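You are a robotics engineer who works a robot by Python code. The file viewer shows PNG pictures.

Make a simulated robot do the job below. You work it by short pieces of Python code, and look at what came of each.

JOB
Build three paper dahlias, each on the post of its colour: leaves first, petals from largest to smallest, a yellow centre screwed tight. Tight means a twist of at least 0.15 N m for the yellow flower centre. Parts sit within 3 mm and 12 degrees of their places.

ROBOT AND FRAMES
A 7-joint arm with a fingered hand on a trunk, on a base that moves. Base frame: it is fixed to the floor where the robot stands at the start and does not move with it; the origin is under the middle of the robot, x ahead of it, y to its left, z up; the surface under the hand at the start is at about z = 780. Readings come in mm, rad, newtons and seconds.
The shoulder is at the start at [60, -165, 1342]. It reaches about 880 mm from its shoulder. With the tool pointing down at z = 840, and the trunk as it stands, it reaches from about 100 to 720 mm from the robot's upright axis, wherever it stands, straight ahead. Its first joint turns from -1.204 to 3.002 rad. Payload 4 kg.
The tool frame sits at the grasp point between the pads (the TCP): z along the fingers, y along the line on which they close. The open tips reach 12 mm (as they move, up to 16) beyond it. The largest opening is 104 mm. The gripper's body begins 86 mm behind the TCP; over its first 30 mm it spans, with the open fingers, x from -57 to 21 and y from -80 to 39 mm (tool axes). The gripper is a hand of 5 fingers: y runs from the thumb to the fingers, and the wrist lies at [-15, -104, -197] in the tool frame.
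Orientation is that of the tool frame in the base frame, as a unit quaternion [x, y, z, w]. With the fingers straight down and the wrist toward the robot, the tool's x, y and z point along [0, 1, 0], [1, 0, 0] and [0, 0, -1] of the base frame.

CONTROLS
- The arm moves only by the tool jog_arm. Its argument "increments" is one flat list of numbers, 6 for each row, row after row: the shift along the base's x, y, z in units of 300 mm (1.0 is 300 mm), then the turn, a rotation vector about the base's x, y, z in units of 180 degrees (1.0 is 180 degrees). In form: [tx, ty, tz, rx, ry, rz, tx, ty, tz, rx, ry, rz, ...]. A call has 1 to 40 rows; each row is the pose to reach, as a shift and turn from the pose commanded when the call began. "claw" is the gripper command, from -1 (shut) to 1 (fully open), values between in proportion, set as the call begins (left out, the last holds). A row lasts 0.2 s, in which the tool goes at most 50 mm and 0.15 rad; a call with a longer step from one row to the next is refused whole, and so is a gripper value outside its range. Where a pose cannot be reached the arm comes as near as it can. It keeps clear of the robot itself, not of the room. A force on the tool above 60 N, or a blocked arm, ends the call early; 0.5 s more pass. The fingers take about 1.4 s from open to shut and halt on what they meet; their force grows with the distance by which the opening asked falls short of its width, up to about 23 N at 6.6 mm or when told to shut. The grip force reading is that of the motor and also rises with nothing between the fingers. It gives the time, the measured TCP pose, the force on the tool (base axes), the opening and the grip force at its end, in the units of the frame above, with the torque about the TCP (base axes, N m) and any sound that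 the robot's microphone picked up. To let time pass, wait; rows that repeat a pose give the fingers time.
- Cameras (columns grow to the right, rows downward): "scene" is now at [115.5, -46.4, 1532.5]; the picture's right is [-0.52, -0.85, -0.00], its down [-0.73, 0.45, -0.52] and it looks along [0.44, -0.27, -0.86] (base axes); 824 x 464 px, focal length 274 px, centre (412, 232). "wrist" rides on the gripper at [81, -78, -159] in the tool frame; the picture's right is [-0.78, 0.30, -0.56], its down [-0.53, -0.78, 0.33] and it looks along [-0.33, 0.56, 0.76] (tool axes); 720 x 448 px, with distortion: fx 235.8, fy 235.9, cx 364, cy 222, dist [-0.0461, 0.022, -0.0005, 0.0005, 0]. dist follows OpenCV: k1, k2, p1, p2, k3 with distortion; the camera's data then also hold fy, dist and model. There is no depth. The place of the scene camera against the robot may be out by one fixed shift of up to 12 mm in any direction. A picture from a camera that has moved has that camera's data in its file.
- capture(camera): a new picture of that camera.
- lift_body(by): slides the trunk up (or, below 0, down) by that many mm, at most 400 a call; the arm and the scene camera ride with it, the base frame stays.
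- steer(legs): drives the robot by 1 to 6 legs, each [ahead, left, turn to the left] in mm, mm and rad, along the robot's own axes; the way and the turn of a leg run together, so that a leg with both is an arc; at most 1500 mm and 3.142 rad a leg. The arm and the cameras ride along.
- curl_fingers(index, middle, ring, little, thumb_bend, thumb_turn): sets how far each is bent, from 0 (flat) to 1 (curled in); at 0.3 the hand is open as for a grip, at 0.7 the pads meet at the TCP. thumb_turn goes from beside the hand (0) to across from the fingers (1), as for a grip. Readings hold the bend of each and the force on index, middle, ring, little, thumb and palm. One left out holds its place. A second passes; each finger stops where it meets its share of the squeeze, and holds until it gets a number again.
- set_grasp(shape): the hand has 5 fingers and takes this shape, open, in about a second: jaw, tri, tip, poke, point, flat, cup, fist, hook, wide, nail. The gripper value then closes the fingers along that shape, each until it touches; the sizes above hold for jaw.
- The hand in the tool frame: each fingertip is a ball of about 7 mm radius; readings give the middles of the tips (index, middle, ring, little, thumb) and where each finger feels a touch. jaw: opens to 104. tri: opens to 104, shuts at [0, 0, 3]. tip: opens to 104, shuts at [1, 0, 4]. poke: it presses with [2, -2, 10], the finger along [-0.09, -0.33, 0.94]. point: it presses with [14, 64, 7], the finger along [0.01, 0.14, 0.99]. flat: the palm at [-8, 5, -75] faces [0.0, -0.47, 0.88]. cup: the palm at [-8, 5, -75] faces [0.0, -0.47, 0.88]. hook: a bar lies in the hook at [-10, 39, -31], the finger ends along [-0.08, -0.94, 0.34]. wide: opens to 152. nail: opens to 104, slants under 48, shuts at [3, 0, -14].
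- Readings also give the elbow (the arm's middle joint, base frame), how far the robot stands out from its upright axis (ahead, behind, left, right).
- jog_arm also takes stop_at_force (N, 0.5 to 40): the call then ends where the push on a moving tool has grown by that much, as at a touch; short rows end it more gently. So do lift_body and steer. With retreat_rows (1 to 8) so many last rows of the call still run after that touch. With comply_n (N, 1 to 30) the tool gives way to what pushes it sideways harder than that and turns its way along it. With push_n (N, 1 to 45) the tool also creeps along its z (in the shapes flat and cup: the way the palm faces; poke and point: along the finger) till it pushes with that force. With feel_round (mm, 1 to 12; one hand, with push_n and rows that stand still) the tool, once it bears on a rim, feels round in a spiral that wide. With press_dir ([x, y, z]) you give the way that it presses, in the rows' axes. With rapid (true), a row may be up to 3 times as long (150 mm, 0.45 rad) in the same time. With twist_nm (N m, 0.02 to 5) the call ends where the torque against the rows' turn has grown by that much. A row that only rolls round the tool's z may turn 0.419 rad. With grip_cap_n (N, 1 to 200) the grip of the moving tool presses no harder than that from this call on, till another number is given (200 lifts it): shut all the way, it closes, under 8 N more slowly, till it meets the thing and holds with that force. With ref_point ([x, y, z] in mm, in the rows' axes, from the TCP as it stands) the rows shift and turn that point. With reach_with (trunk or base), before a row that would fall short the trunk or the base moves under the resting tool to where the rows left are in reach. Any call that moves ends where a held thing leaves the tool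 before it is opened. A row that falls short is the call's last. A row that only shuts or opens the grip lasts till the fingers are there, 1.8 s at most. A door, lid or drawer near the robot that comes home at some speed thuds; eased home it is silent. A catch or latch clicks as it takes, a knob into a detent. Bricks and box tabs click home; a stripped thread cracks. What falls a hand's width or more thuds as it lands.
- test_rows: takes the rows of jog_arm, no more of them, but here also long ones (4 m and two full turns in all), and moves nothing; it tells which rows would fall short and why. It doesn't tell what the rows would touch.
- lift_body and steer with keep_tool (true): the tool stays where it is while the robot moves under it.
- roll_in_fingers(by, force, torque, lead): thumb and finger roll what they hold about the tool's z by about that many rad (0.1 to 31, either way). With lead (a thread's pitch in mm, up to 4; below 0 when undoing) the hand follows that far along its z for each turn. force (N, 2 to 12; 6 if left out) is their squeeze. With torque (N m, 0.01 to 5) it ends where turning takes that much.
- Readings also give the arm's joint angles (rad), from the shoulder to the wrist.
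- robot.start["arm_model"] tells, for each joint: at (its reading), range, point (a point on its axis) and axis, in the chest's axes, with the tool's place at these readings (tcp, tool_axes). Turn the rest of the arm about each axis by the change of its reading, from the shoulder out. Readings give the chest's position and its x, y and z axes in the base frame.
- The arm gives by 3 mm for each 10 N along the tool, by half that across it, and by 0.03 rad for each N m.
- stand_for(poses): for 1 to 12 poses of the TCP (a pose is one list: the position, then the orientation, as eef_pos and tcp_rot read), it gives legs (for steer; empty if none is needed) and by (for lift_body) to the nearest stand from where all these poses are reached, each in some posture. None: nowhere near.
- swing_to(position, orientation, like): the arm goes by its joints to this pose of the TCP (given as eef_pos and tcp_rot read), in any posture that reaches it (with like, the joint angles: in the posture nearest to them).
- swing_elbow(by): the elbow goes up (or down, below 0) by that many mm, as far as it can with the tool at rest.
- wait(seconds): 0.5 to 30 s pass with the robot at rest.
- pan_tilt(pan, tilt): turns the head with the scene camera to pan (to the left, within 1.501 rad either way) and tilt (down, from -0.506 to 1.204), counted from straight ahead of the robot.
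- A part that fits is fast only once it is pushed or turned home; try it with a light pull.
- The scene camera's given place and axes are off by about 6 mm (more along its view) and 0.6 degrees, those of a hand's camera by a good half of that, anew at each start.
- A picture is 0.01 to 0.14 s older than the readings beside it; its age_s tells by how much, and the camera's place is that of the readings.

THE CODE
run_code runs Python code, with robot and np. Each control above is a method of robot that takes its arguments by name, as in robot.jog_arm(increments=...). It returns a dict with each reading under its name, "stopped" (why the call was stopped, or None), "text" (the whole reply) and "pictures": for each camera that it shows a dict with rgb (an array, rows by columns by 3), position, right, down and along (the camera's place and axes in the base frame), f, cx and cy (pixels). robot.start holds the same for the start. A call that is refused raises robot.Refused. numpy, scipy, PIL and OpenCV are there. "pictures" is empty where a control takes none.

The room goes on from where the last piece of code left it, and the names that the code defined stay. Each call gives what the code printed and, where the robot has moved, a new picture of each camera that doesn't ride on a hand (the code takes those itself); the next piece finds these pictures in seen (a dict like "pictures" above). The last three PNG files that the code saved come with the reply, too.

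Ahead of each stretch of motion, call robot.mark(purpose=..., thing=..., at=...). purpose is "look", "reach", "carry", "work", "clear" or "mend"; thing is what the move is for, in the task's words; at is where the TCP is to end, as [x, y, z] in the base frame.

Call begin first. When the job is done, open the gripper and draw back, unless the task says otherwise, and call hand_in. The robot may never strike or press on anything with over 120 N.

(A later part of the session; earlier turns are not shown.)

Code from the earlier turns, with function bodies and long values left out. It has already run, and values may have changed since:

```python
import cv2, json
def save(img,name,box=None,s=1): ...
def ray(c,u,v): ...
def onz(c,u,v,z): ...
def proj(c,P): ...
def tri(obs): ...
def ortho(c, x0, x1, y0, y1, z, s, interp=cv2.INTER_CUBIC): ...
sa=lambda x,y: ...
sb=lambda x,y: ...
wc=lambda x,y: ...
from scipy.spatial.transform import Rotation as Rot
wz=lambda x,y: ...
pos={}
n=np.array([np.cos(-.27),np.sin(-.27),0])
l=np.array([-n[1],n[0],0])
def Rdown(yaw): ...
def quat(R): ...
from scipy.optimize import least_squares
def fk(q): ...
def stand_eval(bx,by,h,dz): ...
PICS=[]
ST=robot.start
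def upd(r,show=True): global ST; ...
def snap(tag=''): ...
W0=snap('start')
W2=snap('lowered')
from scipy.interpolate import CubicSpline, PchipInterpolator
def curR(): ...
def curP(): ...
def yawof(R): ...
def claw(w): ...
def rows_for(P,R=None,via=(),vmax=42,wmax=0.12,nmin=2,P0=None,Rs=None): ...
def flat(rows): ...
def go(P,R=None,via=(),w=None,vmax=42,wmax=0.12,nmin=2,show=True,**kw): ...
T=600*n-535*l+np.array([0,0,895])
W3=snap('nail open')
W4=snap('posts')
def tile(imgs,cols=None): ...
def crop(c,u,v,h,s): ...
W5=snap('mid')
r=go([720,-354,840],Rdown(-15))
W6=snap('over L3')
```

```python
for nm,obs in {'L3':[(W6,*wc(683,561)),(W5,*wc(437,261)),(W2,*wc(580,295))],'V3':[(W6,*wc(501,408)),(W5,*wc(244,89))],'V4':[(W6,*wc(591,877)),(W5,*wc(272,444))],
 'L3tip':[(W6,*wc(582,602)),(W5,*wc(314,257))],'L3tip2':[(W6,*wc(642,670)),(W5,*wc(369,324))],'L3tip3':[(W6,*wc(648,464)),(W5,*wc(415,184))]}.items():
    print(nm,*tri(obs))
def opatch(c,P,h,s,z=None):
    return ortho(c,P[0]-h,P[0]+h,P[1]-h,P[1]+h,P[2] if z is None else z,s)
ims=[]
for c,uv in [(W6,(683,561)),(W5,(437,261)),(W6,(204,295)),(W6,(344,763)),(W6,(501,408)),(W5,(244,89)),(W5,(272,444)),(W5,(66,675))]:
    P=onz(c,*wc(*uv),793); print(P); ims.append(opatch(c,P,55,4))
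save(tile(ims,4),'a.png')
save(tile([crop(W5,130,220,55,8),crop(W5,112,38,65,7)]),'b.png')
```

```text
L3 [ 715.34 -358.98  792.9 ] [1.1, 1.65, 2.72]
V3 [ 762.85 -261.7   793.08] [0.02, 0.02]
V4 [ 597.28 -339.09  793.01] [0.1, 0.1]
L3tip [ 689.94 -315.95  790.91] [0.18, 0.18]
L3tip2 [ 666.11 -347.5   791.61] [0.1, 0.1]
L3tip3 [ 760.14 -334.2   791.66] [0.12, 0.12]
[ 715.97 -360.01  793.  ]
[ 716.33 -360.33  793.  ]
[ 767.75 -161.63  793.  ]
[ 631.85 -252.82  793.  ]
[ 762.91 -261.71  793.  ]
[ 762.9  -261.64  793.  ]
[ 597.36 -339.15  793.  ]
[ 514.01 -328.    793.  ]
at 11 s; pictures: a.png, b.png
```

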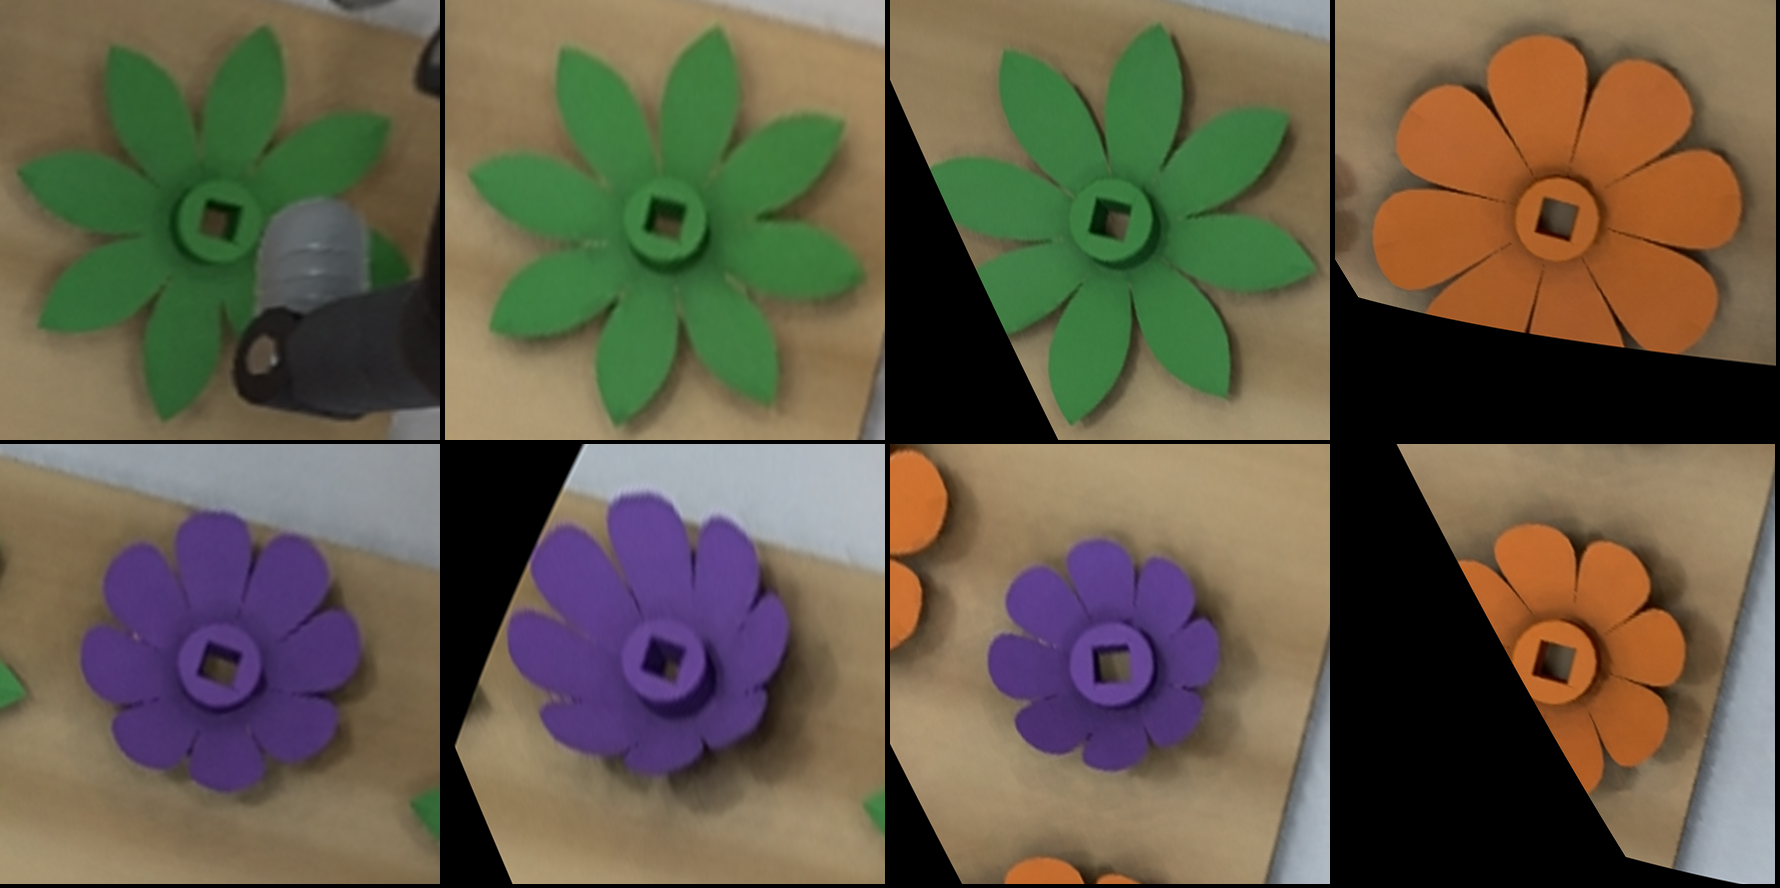

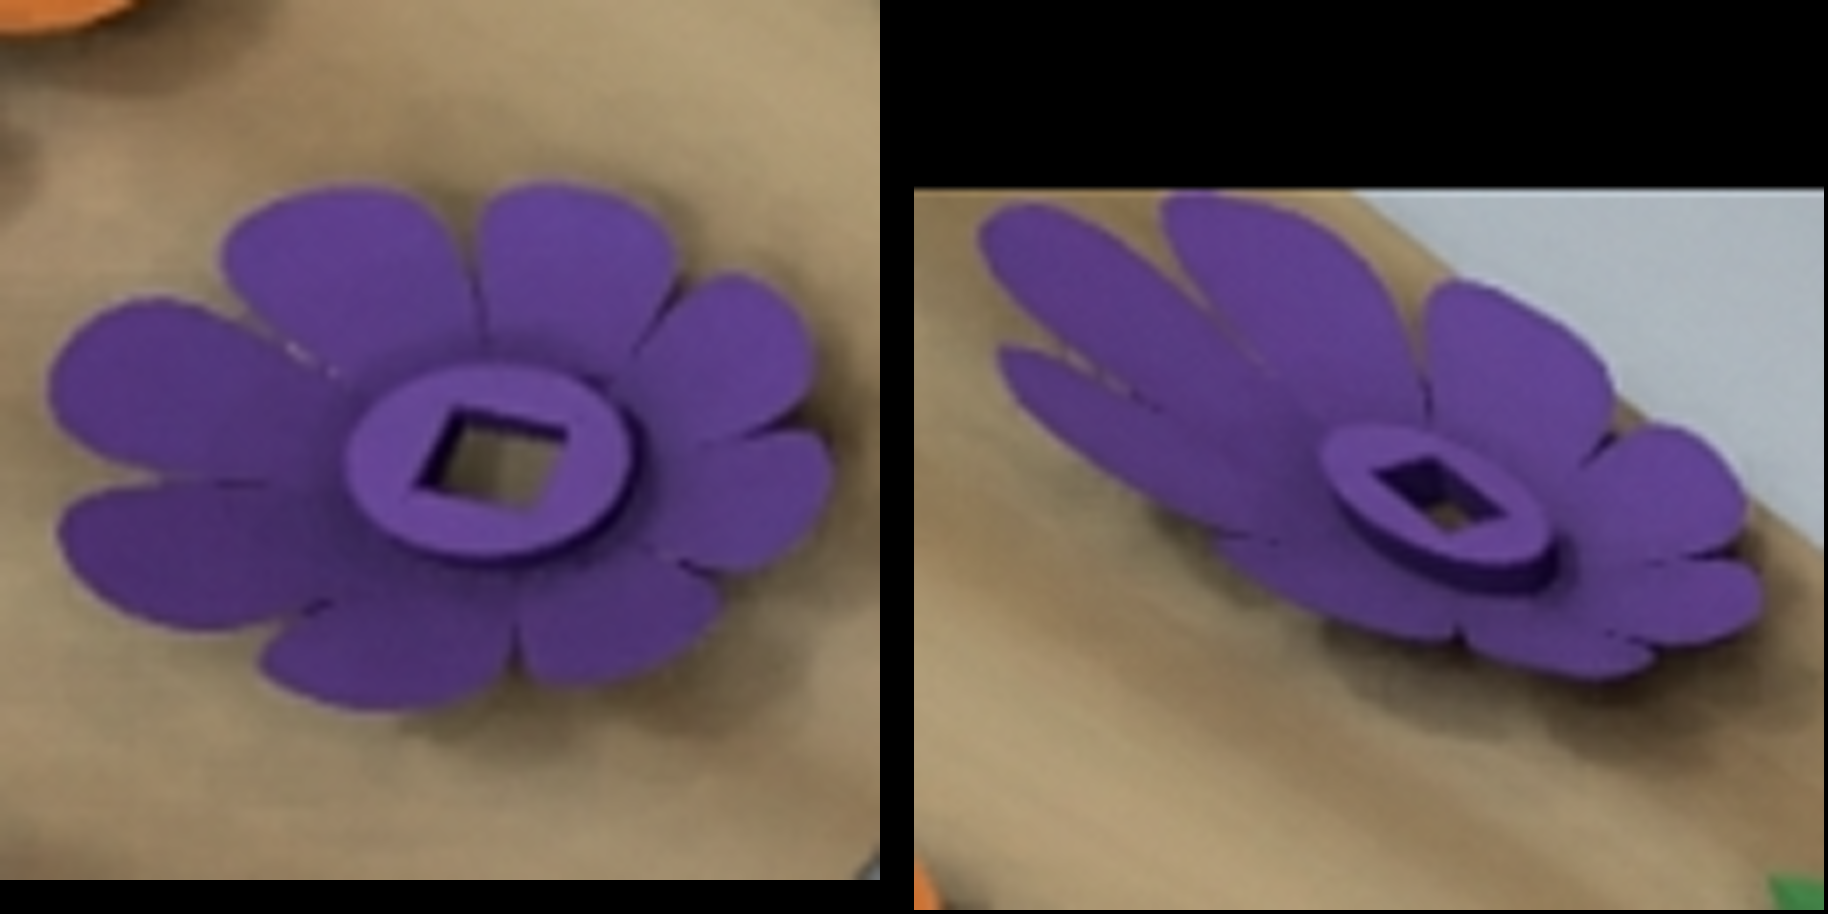

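```python
from scipy.ndimage import map_coordinates, gaussian_filter1d
def samp(c,uv):
    if 'fl' not in c: c['fl']=c['rgb'].astype(np.float32)
    sh=uv.shape[:-1]; m=uv.reshape(-1,1,2).astype(np.float32)
    return np.stack([map_coordinates(c['fl'][...,k],[uv[...,1].ravel(),uv[...,0].ravel()],order=1,mode='nearest') for k in range(3)],-1).reshape(sh+(3,))
def rays(c,uv):
    K=np.array([[c['f'],0,c['cx']],[0,c.get('fy',c['f']),c['cy']],[0,0,1]])
    xy=cv2.undistortPointsIter(np.array(uv,float).reshape(-1,1,2),K,np.array(c.get('dist',np.zeros(5)),float),None,None,(3,30,1e-9))[:,0]
    return np.c_[xy,np.ones(len(xy))]
def camR(c): return np.array([c['right'],c['down'],c['along']]).T
def inimg(c,uv,m=4):
    H,Wd=c['rgb'].shape[:2]; return (uv[:,0]>m)&(uv[:,0]<Wd-1-m)&(uv[:,1]>m)&(uv[:,1]<H-1-m)
def find_edges(c,P,Tn,Nn,ref,rng=2.5):
    # P points, Tn tangents, Nn normals pointing away from the face with colour ref
    uv=proj(c,P); t=proj(c,P+.1*Tn)-uv; nn=proj(c,P+.1*Nn)-uv
    t/=np.linalg.norm(t,axis=1)[:,None]; m=np.stack([-t[:,1],t[:,0]],1); sc=(m*nn).sum(1); m*=np.sign(sc)[:,None]; sc=np.abs(sc)*10
    s=np.arange(-rng-1,rng+1.01,.1)
    I=samp(c,uv[:,None]+s[None,:,None]*m[:,None])
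    D=np.linalg.norm(I-ref,axis=-1); G=gaussian_filter1d(D,4,axis=1,order=1)*10
    Gm=G[:,10:-10]*np.exp(-.5*(s[10:-10]/(rng*1.2))**2); i=Gm.argmax(1)+10
    g=G[np.arange(len(P)),i]
    off=np.zeros(len(P))
    for k in range(len(P)):
        a,b=max(i[k]-8,0),i[k]+9; ww=np.clip(G[k,a:b]-.5*g[k],0,None)
        off[k]=(ww*s[a:b]).sum()/(ww.sum()+1e-9)
    ok=inimg(c,uv)&(i>10)&(i<len(s)-11)
    return uv+off[:,None]*m, g*ok, sc
def circ(r,N):
    a=np.arange(N)*2*np.pi/N; e=np.c_[np.cos(a),np.sin(a),0*a]
    return r*e, np.c_[-e[:,1],e[:,0],0*a], e
def sq(h,th,N=7,fr=.7):
    P=[];Tn=[];Nn=[]
    for k in range(4):
        a=np.radians(th)+k*np.pi/2; e=np.array([np.cos(a),np.sin(a),0]); t=np.array([-e[1],e[0],0])
        for s in np.linspace(-fr,fr,N): P.append(h*e+s*h*t);Tn.append(t);Nn.append(-e)
    return np.array(P),np.array(Tn),np.array(Nn)
def hit(c,rr,z):
    d=rr@camR(c).T; o=np.array(c['position']); return o+d*((z-o[2])/d[:,2])[:,None]
def sqd(Q,th):
    a=np.radians(th); x=Q[:,0]*np.cos(a)+Q[:,1]*np.sin(a); y=-Q[:,0]*np.sin(a)+Q[:,1]*np.cos(a)
    return np.maximum(abs(x),abs(y))
HR=10.5;HH=4.5
def fit_hub(c,P,th=None,search=3.,free=False):
    P=np.array(P,float)
    # coarse search
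    pc,tc,nc=circ(HR,32); pr=circ(8.3,16)[0]
    best=(-1e9,)
    g=np.arange(-search,search+.01,.5); dd=np.array([[x,y,0] for x in g for y in g])
    ring=samp(c,proj(c,(P+dd[:,None]+pr[None]).reshape(-1,3)).reshape(len(dd),-1,2)); ref=np.median(ring,1)
    def Dm(pts): return np.minimum(np.linalg.norm(samp(c,proj(c,(P+dd[:,None]+pts[None]).reshape(-1,3)).reshape(len(dd),-1,2))-ref[:,None],axis=-1),50).mean(1)
    sc0=Dm(pc+nc)-Dm(pc-nc)
    for t in (np.arange(-60,30,6) if th is None else [th]):
        ps,ts,ns=sq(HH,t,5,.8); s_=sc0+Dm(ps+ns)-Dm(ps-ns); k=s_.argmax()
        if s_[k]>best[0]: best=(s_[k],dd[k],t,ref[k])
    P=P+best[1]; th=best[2]; ref=best[3]; hr,hh=HR,HH
    for it in range(3):
        pc,tc,nc=circ(hr,40); ps,ts,ns=sq(hh,th)
        e1,g1,s1=find_edges(c,P+pc,tc,nc,ref,1.5); e2,g2,s2=find_edges(c,P+ps,ts,ns,ref,1.5)
        w1=np.clip((g1-3)/12,0,1)*s1; w2=np.clip((g2-3)/12,0,1)*s2
        r1,r2=rays(c,e1),rays(c,e2); Q1,Q2=hit(c,r1,P[2]),hit(c,r2,P[2])
        def res(x):
            C=np.array([x[0],x[1],P[2]])
            return np.r_[w1*(np.linalg.norm(Q1-C,axis=1)-x[3]), w2*(sqd(Q2-C,x[2])-x[4]),(x[3]-HR)*(.1 if free else 3),(x[4]-HH)*(.1 if free else 1)]
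        o=least_squares(res,[P[0],P[1],th,hr,hh],loss='soft_l1',f_scale=.2); P[:2]=o.x[:2]; th,hr,hh=o.x[2:]
    return dict(P=P,th=th,hr=hr,hh=hh,rms=float(np.sqrt(np.mean(o.fun**2))),score=best[0],r1=r1,w1=w1,r2=r2,w2=w2,scale=float(np.mean(s1)))
def draw_hub(c,f,h=16,s=10):
    im=opatch(c,f['P'],h,s).copy()
    cv2.circle(im,(int(h*s),int(h*s)),int(f['hr']*s),(255,255,255),1)
    a=np.radians(f['th']+45)+np.arange(4)*np.pi/2
    q=np.c_[h*s-np.sin(a)*f['hh']*1.414*s,h*s-np.cos(a)*f['hh']*1.414*s]
    cv2.polylines(im,[q.round().astype(np.int32)],True,(255,255,0),1)
    return im
est={k:np.array([v[0]-6,v[1]-1,793.]) for k,v in pos.items() if k[0] in 'LPOV'}
FITS={};ims=[]
for ci,c in enumerate(PICS):
    for k,P in est.items():
        uv=proj(c,P+circ(12,8)[0])
        if (P-c['position'])@c['along']<50 or not inimg(c,uv).all() or np.linalg.norm(rays(c,uv[:1])[0,:2]-((P-c['position'])@camR(c))[:2]/((P-c['position'])@c['along']))>.3: continue
        f=fit_hub(c,P,search=7,free=(ci>3)); FITS[ci,k]=f
        print(ci,k,f['P'],*[round(float(f[x]),2) for x in('th','hr','hh','rms','score','scale')])
        im=draw_hub(c,f,14,5); cv2.putText(im,f'{ci}{k}',(2,12),0,.45,(255,255,255),1); ims.append(im)
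save(tile(ims,12),'a.png')
```

```text
0 L1 [592.79  -4.47 793.  ] -8.88 10.45 4.34 0.38 46.88 0.5
0 L2 [ 770.06 -156.11  793.  ] -28.12 10.5 4.34 0.22 38.26 0.33
0 L3 [ 717.83 -355.35  793.  ] -18.65 10.5 4.21 0.16 40.26 0.31
0 P1 [675.7  -87.06 793.  ] -19.68 10.41 4.46 0.15 37.37 0.39
0 P2 [791.54 -47.6  793.  ] -22.55 10.45 4.4 0.19 38.72 0.34
0 P3 [ 551.05 -186.7   793.  ] -16.38 10.09 4.49 0.18 43.83 0.44
0 P4 [699.4   -9.57 793.  ] -1.35 10.37 4.35 0.17 48.39 0.41
0 P5 [465.53 -24.14 793.  ] -16.4 10.37 4.37 0.17 62.39 0.65
0 O1 [ 633.58 -248.07  793.  ] -25.81 10.34 4.29 0.17 41.07 0.37
0 O2 [ 433.68 -243.22  793.  ] -19.17 10.14 4.52 0.17 47.22 0.51
0 O3 [ 515.7 -322.7  793. ] -14.23 10.42 4.37 0.12 49.64 0.42
0 O4 [495.38  39.8  793.  ] -3.64 10.17 4.43 0.22 55.54 0.69
0 O5 [ 634.99 -169.15  793.  ] -31.56 10.41 4.18 0.22 61.87 0.39
0 V1 [ 468.95 -127.81  793.  ] -16.66 10.25 4.53 0.21 48.94 0.54
0 V2 [ 572.05 -106.84  793.  ] -14.47 10.19 4.48 0.21 46.06 0.46
0 V3 [ 765.39 -256.09  793.  ] 8.43 10.51 4.4 0.2 28.18 0.31
0 V4 [ 599.94 -334.34  793.  ] -22.6 10.66 3.48 0.28 32.68 0.37
0 V5 [ 539.27 -262.2   793.  ] -19.61 10.47 4.38 0.23 55.87 0.42
1 L1 [591.21  -8.19 793.  ] -13.04 10.2 4.37 0.3 57.23 0.66
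1 L2 [ 768.24 -159.25  793.  ] -18.54 10.47 4.33 0.17 43.62 0.39
1 L3 [ 716.69 -357.4   793.  ] -20.56 10.5 4.28 0.2 36.07 0.36
1 P1 [673.88 -90.43 793.  ] -16.1 10.11 4.37 0.2 48.64 0.48
1 P2 [789.78 -50.64 793.  ] -23.16 10.44 4.35 0.2 43.12 0.42
1 P3 [ 549.83 -189.42  793.  ] -15.64 10.15 4.57 0.18 54.83 0.54
1 P4 [697.8  -13.06 793.  ] -7.77 10.25 4.41 0.18 51.4 0.52
1 O1 [ 632.07 -250.86  793.  ] -14.28 10.22 4.45 0.16 50.87 0.45
1 O2 [ 432.67 -245.84  793.  ] -21.89 10.14 4.5 0.17 61.15 0.64
1 O3 [ 514.48 -325.17  793.  ] -12.91 10.14 4.46 0.16 56.18 0.51
1 O5 [ 633.5  -172.01  793.  ] -38.27 10.29 4.35 0.19 62.85 0.48
1 V1 [ 468.06 -131.    793.  ] -15.86 10.1 4.62 0.23 57.44 0.71
1 V2 [ 570.7  -110.15  793.  ] -15.06 10.12 4.56 0.2 53.58 0.58
1 V3 [ 763.36 -258.89  793.  ] -30.34 10.47 4.3 0.19 38.19 0.36
1 V4 [ 597.07 -336.83  793.  ] 9.37 10.23 4.57 0.23 40.58 0.44
1 V5 [ 538.   -264.83  793.  ] -21.43 10.38 4.58 0.13 57.46 0.52
2 L1 [590.56  -5.76 793.  ] -13.27 10.24 4.49 0.21 58.1 0.8
2 L2 [ 767.42 -157.66  793.  ] -14.62 10.46 4.47 0.21 44.92 0.42
2 L3 [ 715.09 -356.47  793.  ] -24.04 10.5 3.98 0.23 44.87 0.39
2 P1 [673.23 -88.46 793.  ] -15.09 10.3 4.42 0.2 49.51 0.54
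2 P2 [789.23 -48.87 793.  ] -20.03 10.43 4.23 0.25 51.99 0.45
2 P3 [ 548.63 -187.83  793.  ] -13.68 10.18 4.45 0.18 59.02 0.61
2 P4 [697.4  -10.85 793.  ] -5.54 10.29 4.4 0.22 56.49 0.58
2 O1 [ 630.91 -249.37  793.  ] -16.74 10.18 4.38 0.16 47.32 0.49
2 O2 [ 431.33 -244.23  793.  ] -20.48 10.15 4.53 0.17 64.13 0.74
2 O3 [ 512.97 -323.71  793.  ] -15.25 10.15 4.5 0.17 58.39 0.56
2 O5 [ 632.7  -170.49  793.  ] -39.25 10.34 4.42 0.17 63.11 0.52
2 V1 [ 466.95 -129.12  793.  ] -16.26 10.22 4.62 0.2 62.05 0.84
2 V2 [ 569.65 -108.12  793.  ] -14.95 10.19 4.51 0.2 55.59 0.66
2 V3 [ 762.02 -257.9   793.  ] -27.79 10.43 4.38 0.16 42.18 0.39
2 V4 [ 595.76 -335.46  793.  ] 10.51 10.33 4.43 0.12 48.37 0.48
2 V5 [ 536.65 -263.41  793.  ] -24.16 10.24 4.64 0.14 61.33 0.57
3 L1 [590.83  -6.26 793.  ] -15.03 10.28 4.48 0.19 59.12 0.79
3 L2 [ 767.49 -158.14  793.  ] -25.12 10.46 4.4 0.27 42.14 0.42
3 L3 [ 715.13 -356.91  793.  ] -27.78 10.53 4.07 0.2 41.14 0.39
3 P1 [673.38 -88.99 793.  ] -17.78 10.34 4.33 0.19 49.15 0.54
3 P2 [789.4  -49.66 793.  ] -20.04 10.3 4.41 0.19 45.64 0.45
3 P3 [ 548.87 -188.42  793.  ] -14.33 10.24 4.48 0.14 58.18 0.61
3 P4 [697.59 -11.47 793.  ] -4.99 10.25 4.35 0.22 57.66 0.58
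3 O1 [ 631.1  -250.05  793.  ] -19.09 10.18 4.39 0.17 49.78 0.49
3 O2 [ 431.52 -244.76  793.  ] -21.08 10.16 4.57 0.16 64.64 0.74
3 O3 [ 513.16 -324.35  793.  ] -16.58 10.12 4.52 0.19 55.61 0.56
3 O5 [ 632.77 -171.06  793.  ] -40.79 10.37 4.36 0.17 64.38 0.52
3 V1 [ 467.11 -129.64  793.  ] -16.91 10.17 4.6 0.23 61.09 0.84
3 V2 [ 569.82 -108.68  793.  ] -13.8 10.21 4.57 0.2 57.36 0.66
3 V3 [ 762.18 -258.49  793.  ] -25.59 10.39 4.25 0.16 45.94 0.39
3 V4 [ 595.86 -335.75  793.  ] -1.14 10.36 4.34 0.17 45.94 0.48
3 V5 [ 536.84 -263.91  793.  ] -22.75 10.3 4.62 0.12 64.0 0.57
5 L3 [ 716.64 -360.24  793.  ] -14.71 10.17 4.55 0.16 69.33 0.9
5 V3 [ 764.07 -261.11  793.  ] -18.76 10.32 4.59 0.16 72.37 1.09
5 V4 [ 597.4  -339.44  793.  ] 3.32 10.36 4.62 0.11 86.39 1.4
6 L2 [ 767.98 -161.66  793.  ] -13.22 10.3 4.59 0.17 76.45 1.64
6 L3 [ 715.87 -359.92  793.  ] -14.19 10.25 4.54 0.2 70.86 0.97
6 O1 [ 632.14 -253.23  793.  ] -15.04 10.36 4.58 0.11 90.59 1.97
6 V3 [ 762.83 -261.44  793.  ] -18.85 10.27 4.62 0.13 82.09 1.14
at 11 s; pictures: a.png
```

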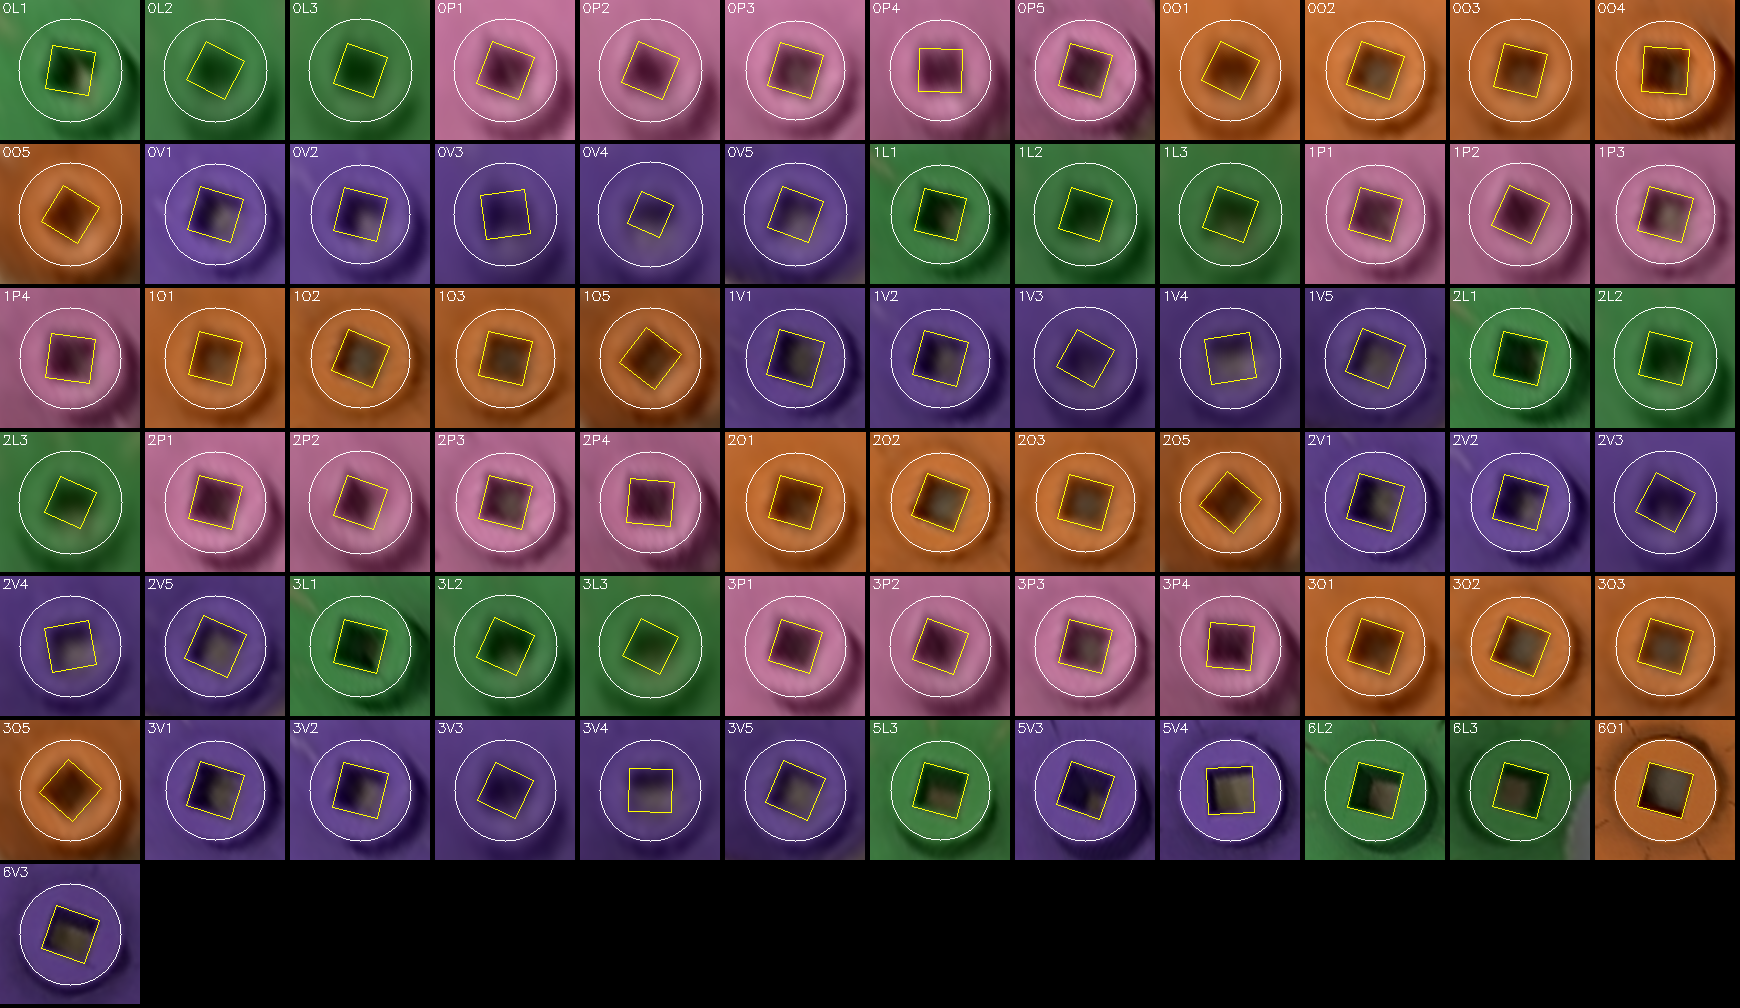

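```python
HR=10.3;HH=4.57
post0={'pP':np.array([439.2,-481,795.]),'pO':np.array([410.6,-589,795.]),'pV':np.array([382,-696.6,795.])}
def fit_ring(c,P):
    P=np.array(P,float); out=None
    for it,rg in enumerate((3,2,1.5,1.5)):
        E=[]
        for r_,sg in ((53.7,-1),(49.0,1),(19.8,-1)):
            if it<2 and r_>20: 
                if c['position'][2]>1100: continue
            p_,t_,n_=circ(r_,48)
            refs=samp(c,proj(c,P+p_-sg*n_*4)); 
            ref=refs[:,None,:]
            e,g,s=find_edges(c,P+p_,t_,sg*n_,ref,rg)
            col=samp(c,proj(c,P+p_+sg*n_*2.3))
            ok=(refs.min(1)>110)&(np.ptp(refs,axis=1)<45)&(np.ptp(col,axis=1)>35)
            E.append((rays(c,e),np.clip((g-8)/12,0,1)*s*ok,r_))
        if sum((e[1]>0).sum() for e in E)<15: return None
        def res(x): return np.concatenate([w_*(np.linalg.norm(hit(c,rr,P[2])[:,:2]-x[:2],axis=1)-r_*x[2]) for rr,w_,r_ in E]+[[(x[2]-1)*20]])
        o=least_squares(res,[P[0],P[1],1],loss='cauchy',f_scale=.3); P[:2]=o.x[:2]
    return dict(P=P,E=E,s=o.x[2],rms=np.sqrt(np.mean(o.fun**2)),n=sum((e[1]>0).sum() for e in E))
RINGS={}
for ci,c in enumerate(PICS[:6]):
    for k,P in post0.items():
        f=fit_ring(c,P+([2,3,0] if ci<4 else [0,0,0]))
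        if f: RINGS[ci,k]=f; print(ci,k,f['P'],round(f['s'],3),round(f['rms'],2),f['n'])
def corr(c,d,e=None):
    R=camR(c); c2=dict(c)
    R2=R@Rot.from_rotvec(np.radians(d[3:6])).as_matrix(); p2=np.array(c['position'])+R@d[:3]
    if e is not None: R2=Rot.from_rotvec(np.radians(e[3:6])).as_matrix()@R2; p2=p2+e[:3]
    c2.update(position=p2,right=R2[:,0],down=R2[:,1],along=R2[:,2]); return c2
def bundle(FITS,RINGS,extra=None):
    keys=sorted({k for _,k in FITS}|{k for _,k in RINGS}); cis=sorted({ci for ci,_ in FITS}|{ci for ci,_ in RINGS})
    x0=[0]*6+[793,795,10.3,4.57,53.7,49,19.8]; ix={}
    for k in keys:
        f=[v for (ci,kk),v in list(FITS.items())+list(RINGS.items()) if kk==k][-1]; ix[k]=len(x0); x0+=[f['P'][0],f['P'][1],f.get('th',0)]
    ic={}
    for ci in cis: ic[ci]=len(x0); x0+=[0]*6
    def res(x):
        cs={ci:corr(PICS[ci],x[:6],x[ic[ci]:ic[ci]+6]) for ci in cis}; R=[]
        for (ci,k),f in FITS.items():
            C=np.array([x[ix[k]],x[ix[k]+1],x[6]]); wt=.5 if ci<4 else 1
            R+=[wt*f['w1']*(np.linalg.norm(hit(cs[ci],f['r1'],x[6])-C,axis=1)-x[8]), wt*f['w2']*(sqd(hit(cs[ci],f['r2'],x[6])-C,x[ix[k]+2])-x[9])]
        for (ci,k),f in RINGS.items():
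            C=np.array([x[ix[k]],x[ix[k]+1],x[7]])
            for j,(rr,w_,r_) in enumerate(f['E']): R.append((.5 if ci<4 else 1)*w_*(np.linalg.norm(hit(cs[ci],rr,x[7])-C,axis=1)-x[10+j]))
        R.append(x[:3]/3*.4);R.append(x[3:6]/.35*.4)
        for ci in cis: e=x[ic[ci]:ic[ci]+6]; sg=3 if ci in(1,2,3) else 1; R+=[e[:3]/.15/sg*.4,e[3:]/.03/sg*.4]
        R.append([x[ix[k]+2]*1e-3 for k in keys])
        if extra: R.append(extra(x))
        return np.concatenate(R)
    o=least_squares(res,np.array(x0,float),loss='soft_l1',f_scale=.3,max_nfev=25)
    x=o.x; cov=np.linalg.pinv(o.jac.T@o.jac)*.16
    print('delta',x[:6],'sd',np.sqrt(np.diag(cov))[:8],'glob',x[6:13],'rms',np.sqrt(np.mean(o.fun**2)))
    for ci in cis: print(ci,x[ic[ci]:ic[ci]+6])
    return x,{k:x[ix[k]:ix[k]+3] for k in keys}
import time;t0=time.time()
xb,B=bundle(FITS,RINGS); print(time.time()-t0)
for k,v in B.items(): print(k,v)
```

```text
0 pP [ 442.41 -477.53  795.  ] 1.001 0.11 141
0 pO [ 413.81 -585.61  795.  ] 0.998 0.17 143
0 pV [ 385.08 -693.65  795.  ] 0.998 0.14 31
1 pP [ 441.89 -479.49  795.  ] 0.997 0.09 140
1 pO [ 413.24 -587.28  795.  ] 0.997 0.11 139
1 pV [ 385.25 -694.97  795.  ] 1.007 0.06 42
2 pP [ 440.18 -478.07  795.  ] 0.997 0.11 137
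2 pO [ 411.46 -585.8   795.  ] 0.996 0.2 121
2 pV [ 382.89 -693.2   795.  ] 0.996 0.16 58
3 pP [ 440.24 -478.62  795.  ] 0.998 0.12 138
3 pO [ 411.45 -586.33  795.  ] 0.996 0.16 120
3 pV [ 382.86 -693.68  795.  ] 0.996 0.08 57
4 pP [ 439.24 -480.89  795.  ] 1.0 0.13 111
4 pO [ 410.59 -588.77  795.  ] 0.998 0.11 144
4 pV [ 382.01 -696.49  795.  ] 0.997 0.13 121
5 pP [ 442.8  -482.11  795.  ] 0.999 0.08 66
delta [-1.62  0.17 -2.03 -0.39  0.23  0.24] sd [3.35 2.24 3.57 0.1  0.06 0.11 4.26 4.28] glob [793.87 794.48  10.24   4.53  53.86  49.11  19.8 ] rms 0.11472153859608492
0 [-0.13 -0.04 -0.04  0.    0.04 -0.04]
1 [ 0.03  0.14  0.76  0.09  0.02 -0.  ]
2 [ 0.98 -0.09  0.38 -0.07 -0.05  0.03]
3 [ 0.92  0.2   0.3  -0.05 -0.04  0.05]
4 [ 0.22  0.01 -0.01  0.   -0.06  0.01]
5 [-0.9   0.66 -0.07  0.02  0.05  0.01]
6 [ 0.02 -0.82  0.02 -0.04 -0.01 -0.  ]
32.3986029624939
L1 [591.44  -9.45 -14.23]
L2 [ 766.72 -162.08  -13.84]
L3 [ 713.34 -359.56  -15.24]
O1 [ 630.53 -252.16  -15.6 ]
O2 [ 431.26 -245.41  -21.24]
O3 [ 512.29 -325.42  -15.26]
O4 [494.99  35.6   -4.74]
O5 [ 632.42 -173.55  -38.64]
P1 [673.28 -92.36 -17.38]
P2 [788.86 -54.1  -21.26]
P3 [ 548.67 -190.18  -15.08]
P4 [697.63 -15.52  -5.65]
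P5 [464.78 -27.58 -16.81]
V1 [ 467.52 -130.98  -16.47]
V2 [ 570.1  -111.01  -15.2 ]
V3 [ 760.94 -261.46  -19.75]
V4 [ 594.8  -337.77    3.04]
V5 [ 536.27 -265.35  -22.83]
pO [ 409.25 -587.45    0.  ]
pP [ 438.85 -479.44    0.  ]
pV [ 379.67 -695.48   -0.  ]
at 11 s; pictures: none, as the robot has not moved
```

```python
print([ (c['tag'],c['age_s']) for c in PICS])
cap=robot.capture(camera='wrist'); print(cap['text'],cap['taken'])
W7=snap('over L3 again')
print(W6['position'],W7['position'],W6['along'],W7['along'],W7['age_s'])
for k in ('L2','L3','O1','V3'):
    f=fit_hub(W7,FITS[6,k]['P'],search=2); print(k,f['P'],FITS[6,k]['P'],f['th'],FITS[6,k]['th'])
for c in PICS:
    R=Rot.from_quat(c['st']['tcp_rot']).as_matrix()
    print(R.T@(c['position']-c['st']['eef_pos']), (R.T@c['along']*100))
```

```text
[('start', 0.026), ('steered', 0.04), ('lowered', 0.048), ('nail open', 0.045), ('posts', 0.019), ('mid', 0.019), ('over L3', 0.046)]
taken 
[ 665.  -254.3  998.5] [ 665.  -254.3  998.5] [ 0.45 -0.46 -0.76] [ 0.45 -0.46 -0.76] 0.046
L2 [ 767.98 -161.67  793.  ] [ 767.98 -161.66  793.  ] -13.176761761693815 -13.216623933125666
L3 [ 715.87 -359.94  793.  ] [ 715.87 -359.92  793.  ] -14.261798751759708 -14.185734726644812
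O1 [ 632.14 -253.23  793.  ] [ 632.14 -253.23  793.  ] -15.082193748470933 -15.035112333685461
V3 [ 762.83 -261.43  793.  ] [ 762.83 -261.44  793.  ] -18.908119453238207 -18.853786822791836
[  82.1  -78.7 -159.1] [-33.39  55.65  76.08]
[  80.85  -78.3  -158.17] [-33.57  55.64  76.01]
[  81.75  -81.1  -158.97] [-33.44  55.57  76.12]
[  81.75  -81.   -158.97] [-33.49  55.55  76.12]
[  80.92  -79.94 -157.83] [-33.56  55.32  76.24]
[  81.01  -78.21 -159.49] [-33.46  55.46  76.19]
[  81.8   -76.96 -159.06] [-33.36  55.49  76.21]
[  81.8   -76.96 -159.06] [-33.36  55.49  76.21]
at 11 s; pictures: none, as the robot has not moved
```

```python
def toolpose(c): return np.array(c['st']['eef_pos'],float), Rot.from_quat(c['st']['tcp_rot']).as_matrix()
Rm=Rot.from_matrix([toolpose(c)[1].T@camR(c) for c in PICS[:7]]).mean().as_matrix()
tm=np.mean([toolpose(c)[1].T@(c['position']-toolpose(c)[0]) for c in PICS[:7]],0)
print(tm)
def fromtool(c):
    P,R=toolpose(c); c2=dict(c); R2=R@Rm; c2.update(position=P+R@tm,right=R2[:,0],down=R2[:,1],along=R2[:,2]); return c2
OBS=[]
for (ci,k),f in FITS.items(): OBS.append((ci,k,proj(PICS[ci],f['P'])[0],.5 if ci<4 else 1))
for (ci,k),f in RINGS.items():
    if f['n']>60: OBS.append((ci,k,proj(PICS[ci],f['P'])[0],1.5))
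def ba2(cams,OBS,sp=.15,sr=.03,verbose=True):
    keys=sorted({o[1] for o in OBS}); cis=sorted({o[0] for o in OBS})
    x0=np.r_[np.zeros(6),793,795,np.concatenate([B[k][:2] for k in keys]),np.zeros(6*len(cis))]
    grp={ci:([keys.index(o[1]) for o in OBS if o[0]==ci],np.array([o[2] for o in OBS if o[0]==ci]),np.array([o[3] for o in OBS if o[0]==ci])) for ci in cis}
    isp=np.array([k[0]=='p' for k in keys])
    def res(x):
        X=np.c_[x[8:8+2*len(keys)].reshape(-1,2),np.where(isp,x[7],x[6])]; e=x[8+2*len(keys):].reshape(-1,6); R=[]
        for j,ci in enumerate(cis):
            ii,uv,wt=grp[ci]; R.append(((proj(corr(cams[ci],x[:6],e[j]),X[ii])-uv)*wt[:,None]/.08).ravel())
        R+=[x[:3]/3,x[3:6]/.35,(e[:,:3]/sp).ravel(),(e[:,3:]/sr).ravel()]
        return np.concatenate(R)
    o=least_squares(res,x0,loss='soft_l1',f_scale=2,max_nfev=30); x=o.x
    if verbose: print('cost',round(o.cost,1),'n',len(o.fun),x[:8]); print(x[8+2*len(keys):].reshape(-1,6))
    return x,{k:x[8+2*i:10+2*i] for i,k in enumerate(keys)}
xa,Ba=ba2(PICS,OBS)
xc,Bc=ba2([fromtool(c) for c in PICS],OBS)
```

```text
[  81.45  -79.17 -158.8 ]
cost 63.5 n 218 [  0.28   2.53  -1.99  -0.38   0.17   0.2  793.53 794.76]
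[[-0.24 -0.06 -0.05  0.01  0.08 -0.04]
 [-0.25  0.04  0.35  0.11  0.03  0.  ]
 [ 0.24 -0.07  0.03 -0.06 -0.07  0.03]
 [ 0.28  0.06 -0.04 -0.02 -0.06  0.05]
 [ 0.28  0.02 -0.05 -0.   -0.04 -0.01]
 [-0.53  0.59 -0.1   0.05  0.13 -0.03]
 [ 0.05 -0.49 -0.02 -0.05 -0.01 -0.01]]
cost 53.1 n 218 [  0.72   2.41  -0.69  -0.28   0.15  -0.13 793.85 794.64]
[[ 0.18  0.06 -0.14  0.01 -0.03 -0.01]
 [ 0.6  -0.01 -0.26 -0.06 -0.04  0.02]
 [-0.31 -0.12  0.31 -0.    0.03  0.01]
 [-0.25  0.03  0.19  0.03  0.03 -0.  ]
 [ 0.07 -0.21 -0.17 -0.06 -0.01 -0.01]
 [-0.44  0.45  0.1   0.08  0.04  0.  ]
 [ 0.2  -0.06 -0.    0.   -0.03 -0.01]]
at 11 s; pictures: none, as the robot has not moved
```

```python
DL=xc[:6].copy()
def cal(c): 
    c2=corr(fromtool(c),DL); return c2
CP=[cal(c) for c in PICS]
ZH=793.85
for k in Bc: est[k]=np.r_[Bc[k],794.64 if k[0]=='p' else ZH]
print('tray corner',tri([(CP[5],*wc(581,274)),(CP[2],*wc(643,314)),(CP[0],*wc(655,290))]))
def colmask(im,k):
    h=cv2.cvtColor(im,cv2.COLOR_RGB2HSV).astype(int); H,S_,V=h[...,0],h[...,1],h[...,2]
    if k=='L': return (H>45)&(H<80)&(S_>70)
    if k=='P': return (H>150)&(H<176)&(S_>60)
    if k=='V': return (H>122)&(H<148)&(S_>70)
    if k=='O': return (H>5)&(H<16)&(S_>150)
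    if k=='Y': return (H>20)&(H<32)&(S_>150)
def rim(c,k,P):
    s=4;hh=70; im=opatch(c,P,hh,s); m=colmask(im,k[0]).astype(np.uint8)
    m=cv2.morphologyEx(m,cv2.MORPH_OPEN,np.ones((3,3)))
    nn,lab=cv2.connectedComponents(m); idx=lab[hh*s-32,hh*s]
    cnt=max(cv2.findContours((lab==idx).astype(np.uint8),cv2.RETR_EXTERNAL,cv2.CHAIN_APPROX_NONE)[0],key=len)[:,0]
    (cx,cy),r_=cv2.minEnclosingCircle(cnt.astype(np.float32))
    C=np.array([P[0]+hh-cy/s,P[1]+hh-cx/s]); o=c['position']; d=(P-o)[:2]
    t=((C-P[:2])@d)/(d@d); H=o[2]-P[2]; h=H*t/(1+t)
    return round(r_/s/(1+t),1),round(h,1),round(float(np.degrees(np.arctan(np.linalg.norm(d)/H))))
for k in sorted(est):
    if k[0]=='p': continue
    print(k,[(ci,)+rim(CP[ci],k,fit_hub(CP[ci],est[k],search=2)['P']) for ci in (0,2,5,6) if (ci,k) in FITS and not (ci==6 and k in('L2','L3','O1'))])
for k,c in (('index',W4),):
    P,R=toolpose(c); ft=np.array(c['st']['fingertips'])
    im=cv2.resize(c['rgb'][200:360,310:450],None,fx=7,fy=7,interpolation=cv2.INTER_CUBIC)
    cc=cal(c)
    for t in ft[[0,4]]:
        X=P+R@t; uv=proj(cc,X)[0]; rr=7*cc['f']/((X-cc['position'])@cc['along'])
        cv2.circle(im,(int((uv[0]-310+.5)*7),int((uv[1]-200+.5)*7)),int(rr*7),(255,0,0),1)
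    save(im,'a.png')
```

```text
tray corner (array([ 768.2 , -435.29,  769.19]), [2.1, 1.29, 0.87])
L1 [(0, np.float64(50.0), np.float64(-2.4), 46), (2, np.float64(50.9), np.float64(-2.7), 46)]
L2 [(0, np.float64(49.0), np.float64(-2.5), 49), (2, np.float64(49.4), np.float64(-2.9), 48)]
L3 [(0, np.float64(47.6), np.float64(-2.9), 44), (2, np.float64(48.6), np.float64(-3.7), 41), (5, np.float64(50.6), np.float64(-2.4), 38)]
O1 [(0, np.float64(47.1), np.float64(-0.7), 41), (2, np.float64(46.7), np.float64(0.3), 37)]
O2 [(0, np.float64(40.5), np.float64(2.4), 27), (2, np.float64(40.7), np.float64(2.1), 22)]
O3 [(0, np.float64(35.0), np.float64(6.2), 31), (2, np.float64(35.3), np.float64(7.0), 24)]
O4 [(0, np.float64(29.7), np.float64(5.4), 45)]
O5 [(0, np.float64(23.2), np.float64(4.7), 43), (2, np.float64(23.7), np.float64(4.8), 40)]
P1 [(0, np.float64(46.0), np.float64(1.1), 47), (2, np.float64(46.2), np.float64(1.4), 46)]
P2 [(0, np.float64(40.0), np.float64(3.9), 52), (2, np.float64(40.3), np.float64(3.7), 52)]
P3 [(0, np.float64(34.2), np.float64(6.1), 37), (2, np.float64(34.1), np.float64(6.5), 34)]
P4 [(0, np.float64(27.8), np.float64(6.9), 50), (2, np.float64(28.0), np.float64(6.9), 50)]
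P5 [(0, np.float64(22.3), np.float64(6.8), 41)]
V1 [(0, np.float64(45.7), np.float64(1.2), 36), (2, np.float64(46.3), np.float64(1.5), 34)]
V2 [(0, np.float64(39.7), np.float64(3.5), 42), (2, np.float64(40.0), np.float64(4.0), 40)]
V3 [(0, np.float64(32.6), np.float64(6.0), 47), (2, np.float64(33.4), np.float64(5.9), 45), (5, np.float64(34.6), np.float64(6.2), 48), (6, np.float64(33.7), np.float64(6.6), 25)]
V4 [(0, np.float64(27.0), np.float64(4.9), 37), (2, np.float64(27.1), np.float64(7.0), 31), (5, np.float64(27.7), np.float64(7.6), 21)]
V5 [(0, np.float64(21.0), np.float64(6.6), 34), (2, np.float64(21.5), np.float64(7.0), 29)]
at 11 s; pictures: a.png
```

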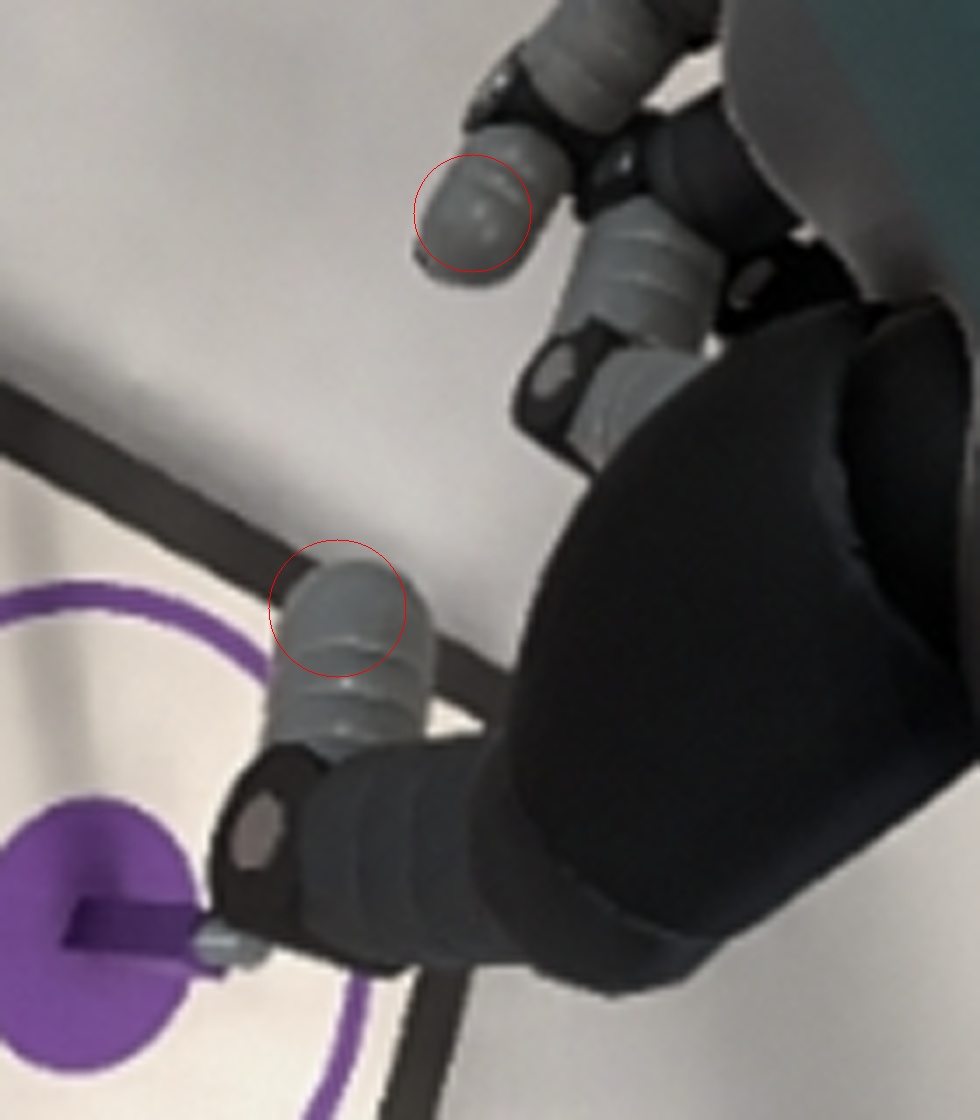

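```python
TIPUV=np.array([[310+472.5/7-.5,200+232.5/7-.5],[310+357.5/7-.5,200+634.5/7-.5]])
def ba3(OBS,sp=.3,sr=.04,extra=None):
    cams={ci:fromtool(PICS[ci]) for ci in {o[0] for o in OBS}|{4}}
    keys=sorted({o[1] for o in OBS}); cis=sorted({o[0] for o in OBS})
    x0=np.r_[np.zeros(6),793,795,np.concatenate([est[k][:2] for k in keys]),np.zeros(6*len(cis))]
    grp={ci:([keys.index(o[1]) for o in OBS if o[0]==ci],np.array([o[2] for o in OBS if o[0]==ci]),np.array([o[3] for o in OBS if o[0]==ci])) for ci in cis}
    isp=np.array([k[0]=='p' for k in keys]); P4,R4=toolpose(PICS[4]); tips=P4+np.array(PICS[4]['st']['fingertips'])[[0,4]]@R4.T
    def res(x):
        X=np.c_[x[8:8+2*len(keys)].reshape(-1,2),np.where(isp,x[7],x[6])]; e=x[8+2*len(keys):].reshape(-1,6); R=[]
        for j,ci in enumerate(cis):
            ii,uv,wt=grp[ci]; R.append(((proj(corr(cams[ci],x[:6],e[j]),X[ii])-uv)*wt[:,None]/.08).ravel())
        R+=[x[:3]/2.5,x[3:6]/.35,(e[:,:3]/sp).ravel(),(e[:,3:]/sr).ravel(),((proj(corr(cams[4],x[:6]),tips)-TIPUV)/1.2).ravel()]
        if extra: R.append(extra(x))
        return np.concatenate(R)
    o=least_squares(res,x0,loss='soft_l1',f_scale=2,max_nfev=30); x=o.x
    print('cost',round(o.cost,1),'n',len(o.fun),x[:8])
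    return x,{k:x[8+2*i:10+2*i] for i,k in enumerate(keys)}
xc,Bc=ba3(OBS); DL=xc[:6].copy(); ZH,ZC=xc[6:8]
for k in Bc: est[k]=np.r_[Bc[k],ZC if k[0]=='p' else ZH]
f=fit_hub(cal(W7),est['L3'],search=2); print(f['P'],f['th'],est['L3'])
def tipmid():
    ft=np.array(ST['fingertips']); return (ft[0]+ft[4])/2
Rg=Rdown(-15)
tgt=np.r_[f['P'][:2],ZH-4.5+7.5+5]-Rg@np.array([2.3,-.6,-14.3]); print(tgt)
robot.mark(purpose='reach',thing='leaves',at=[float(x) for x in tgt-[0,0,5]])
r=go(tgt,Rg,w=32,vmax=20); print(r['fingertips'])
c=snap('L3 low'); f=fit_hub(cal(c),est['L3'],search=3); P,R=toolpose(c); print('hub in tool',R.T@(f['P']-P),f['th'],tipmid())
save(tile([crop(c,365,265,60,7),draw_hub(cal(c),f,30,14)]),'a.png')
```

```text
cost 31.7 n 222 [ -0.41   0.32  -0.49  -0.27   0.19  -0.1  793.76 794.45]
[ 711.98 -360.31  793.76] -14.252281486961792 [ 712.45 -360.15  793.76]
[ 711.97 -362.68  787.46]
t 12.6 pos [712.8, -362.9, 788.4] q [0.793, 0.609, 0.001, 0.0] F [-0.2, -0.9, -0.4] T [-0.02, -0.01, 0.01] w 32.8 ff 0.0 stop None
[[2.3, 22.4, -13.8], [-9.3, -4.3, -47.3], [-24.5, -7.7, -55.4], [-35.4, -8.0, -61.2], [2.3, -24.3, -14.2]]
hub in tool [ 2.97 -3.36 -5.36] -60.0 [  2.3   -0.95 -14.  ]
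at 13 s; pictures: scene, a.png
```

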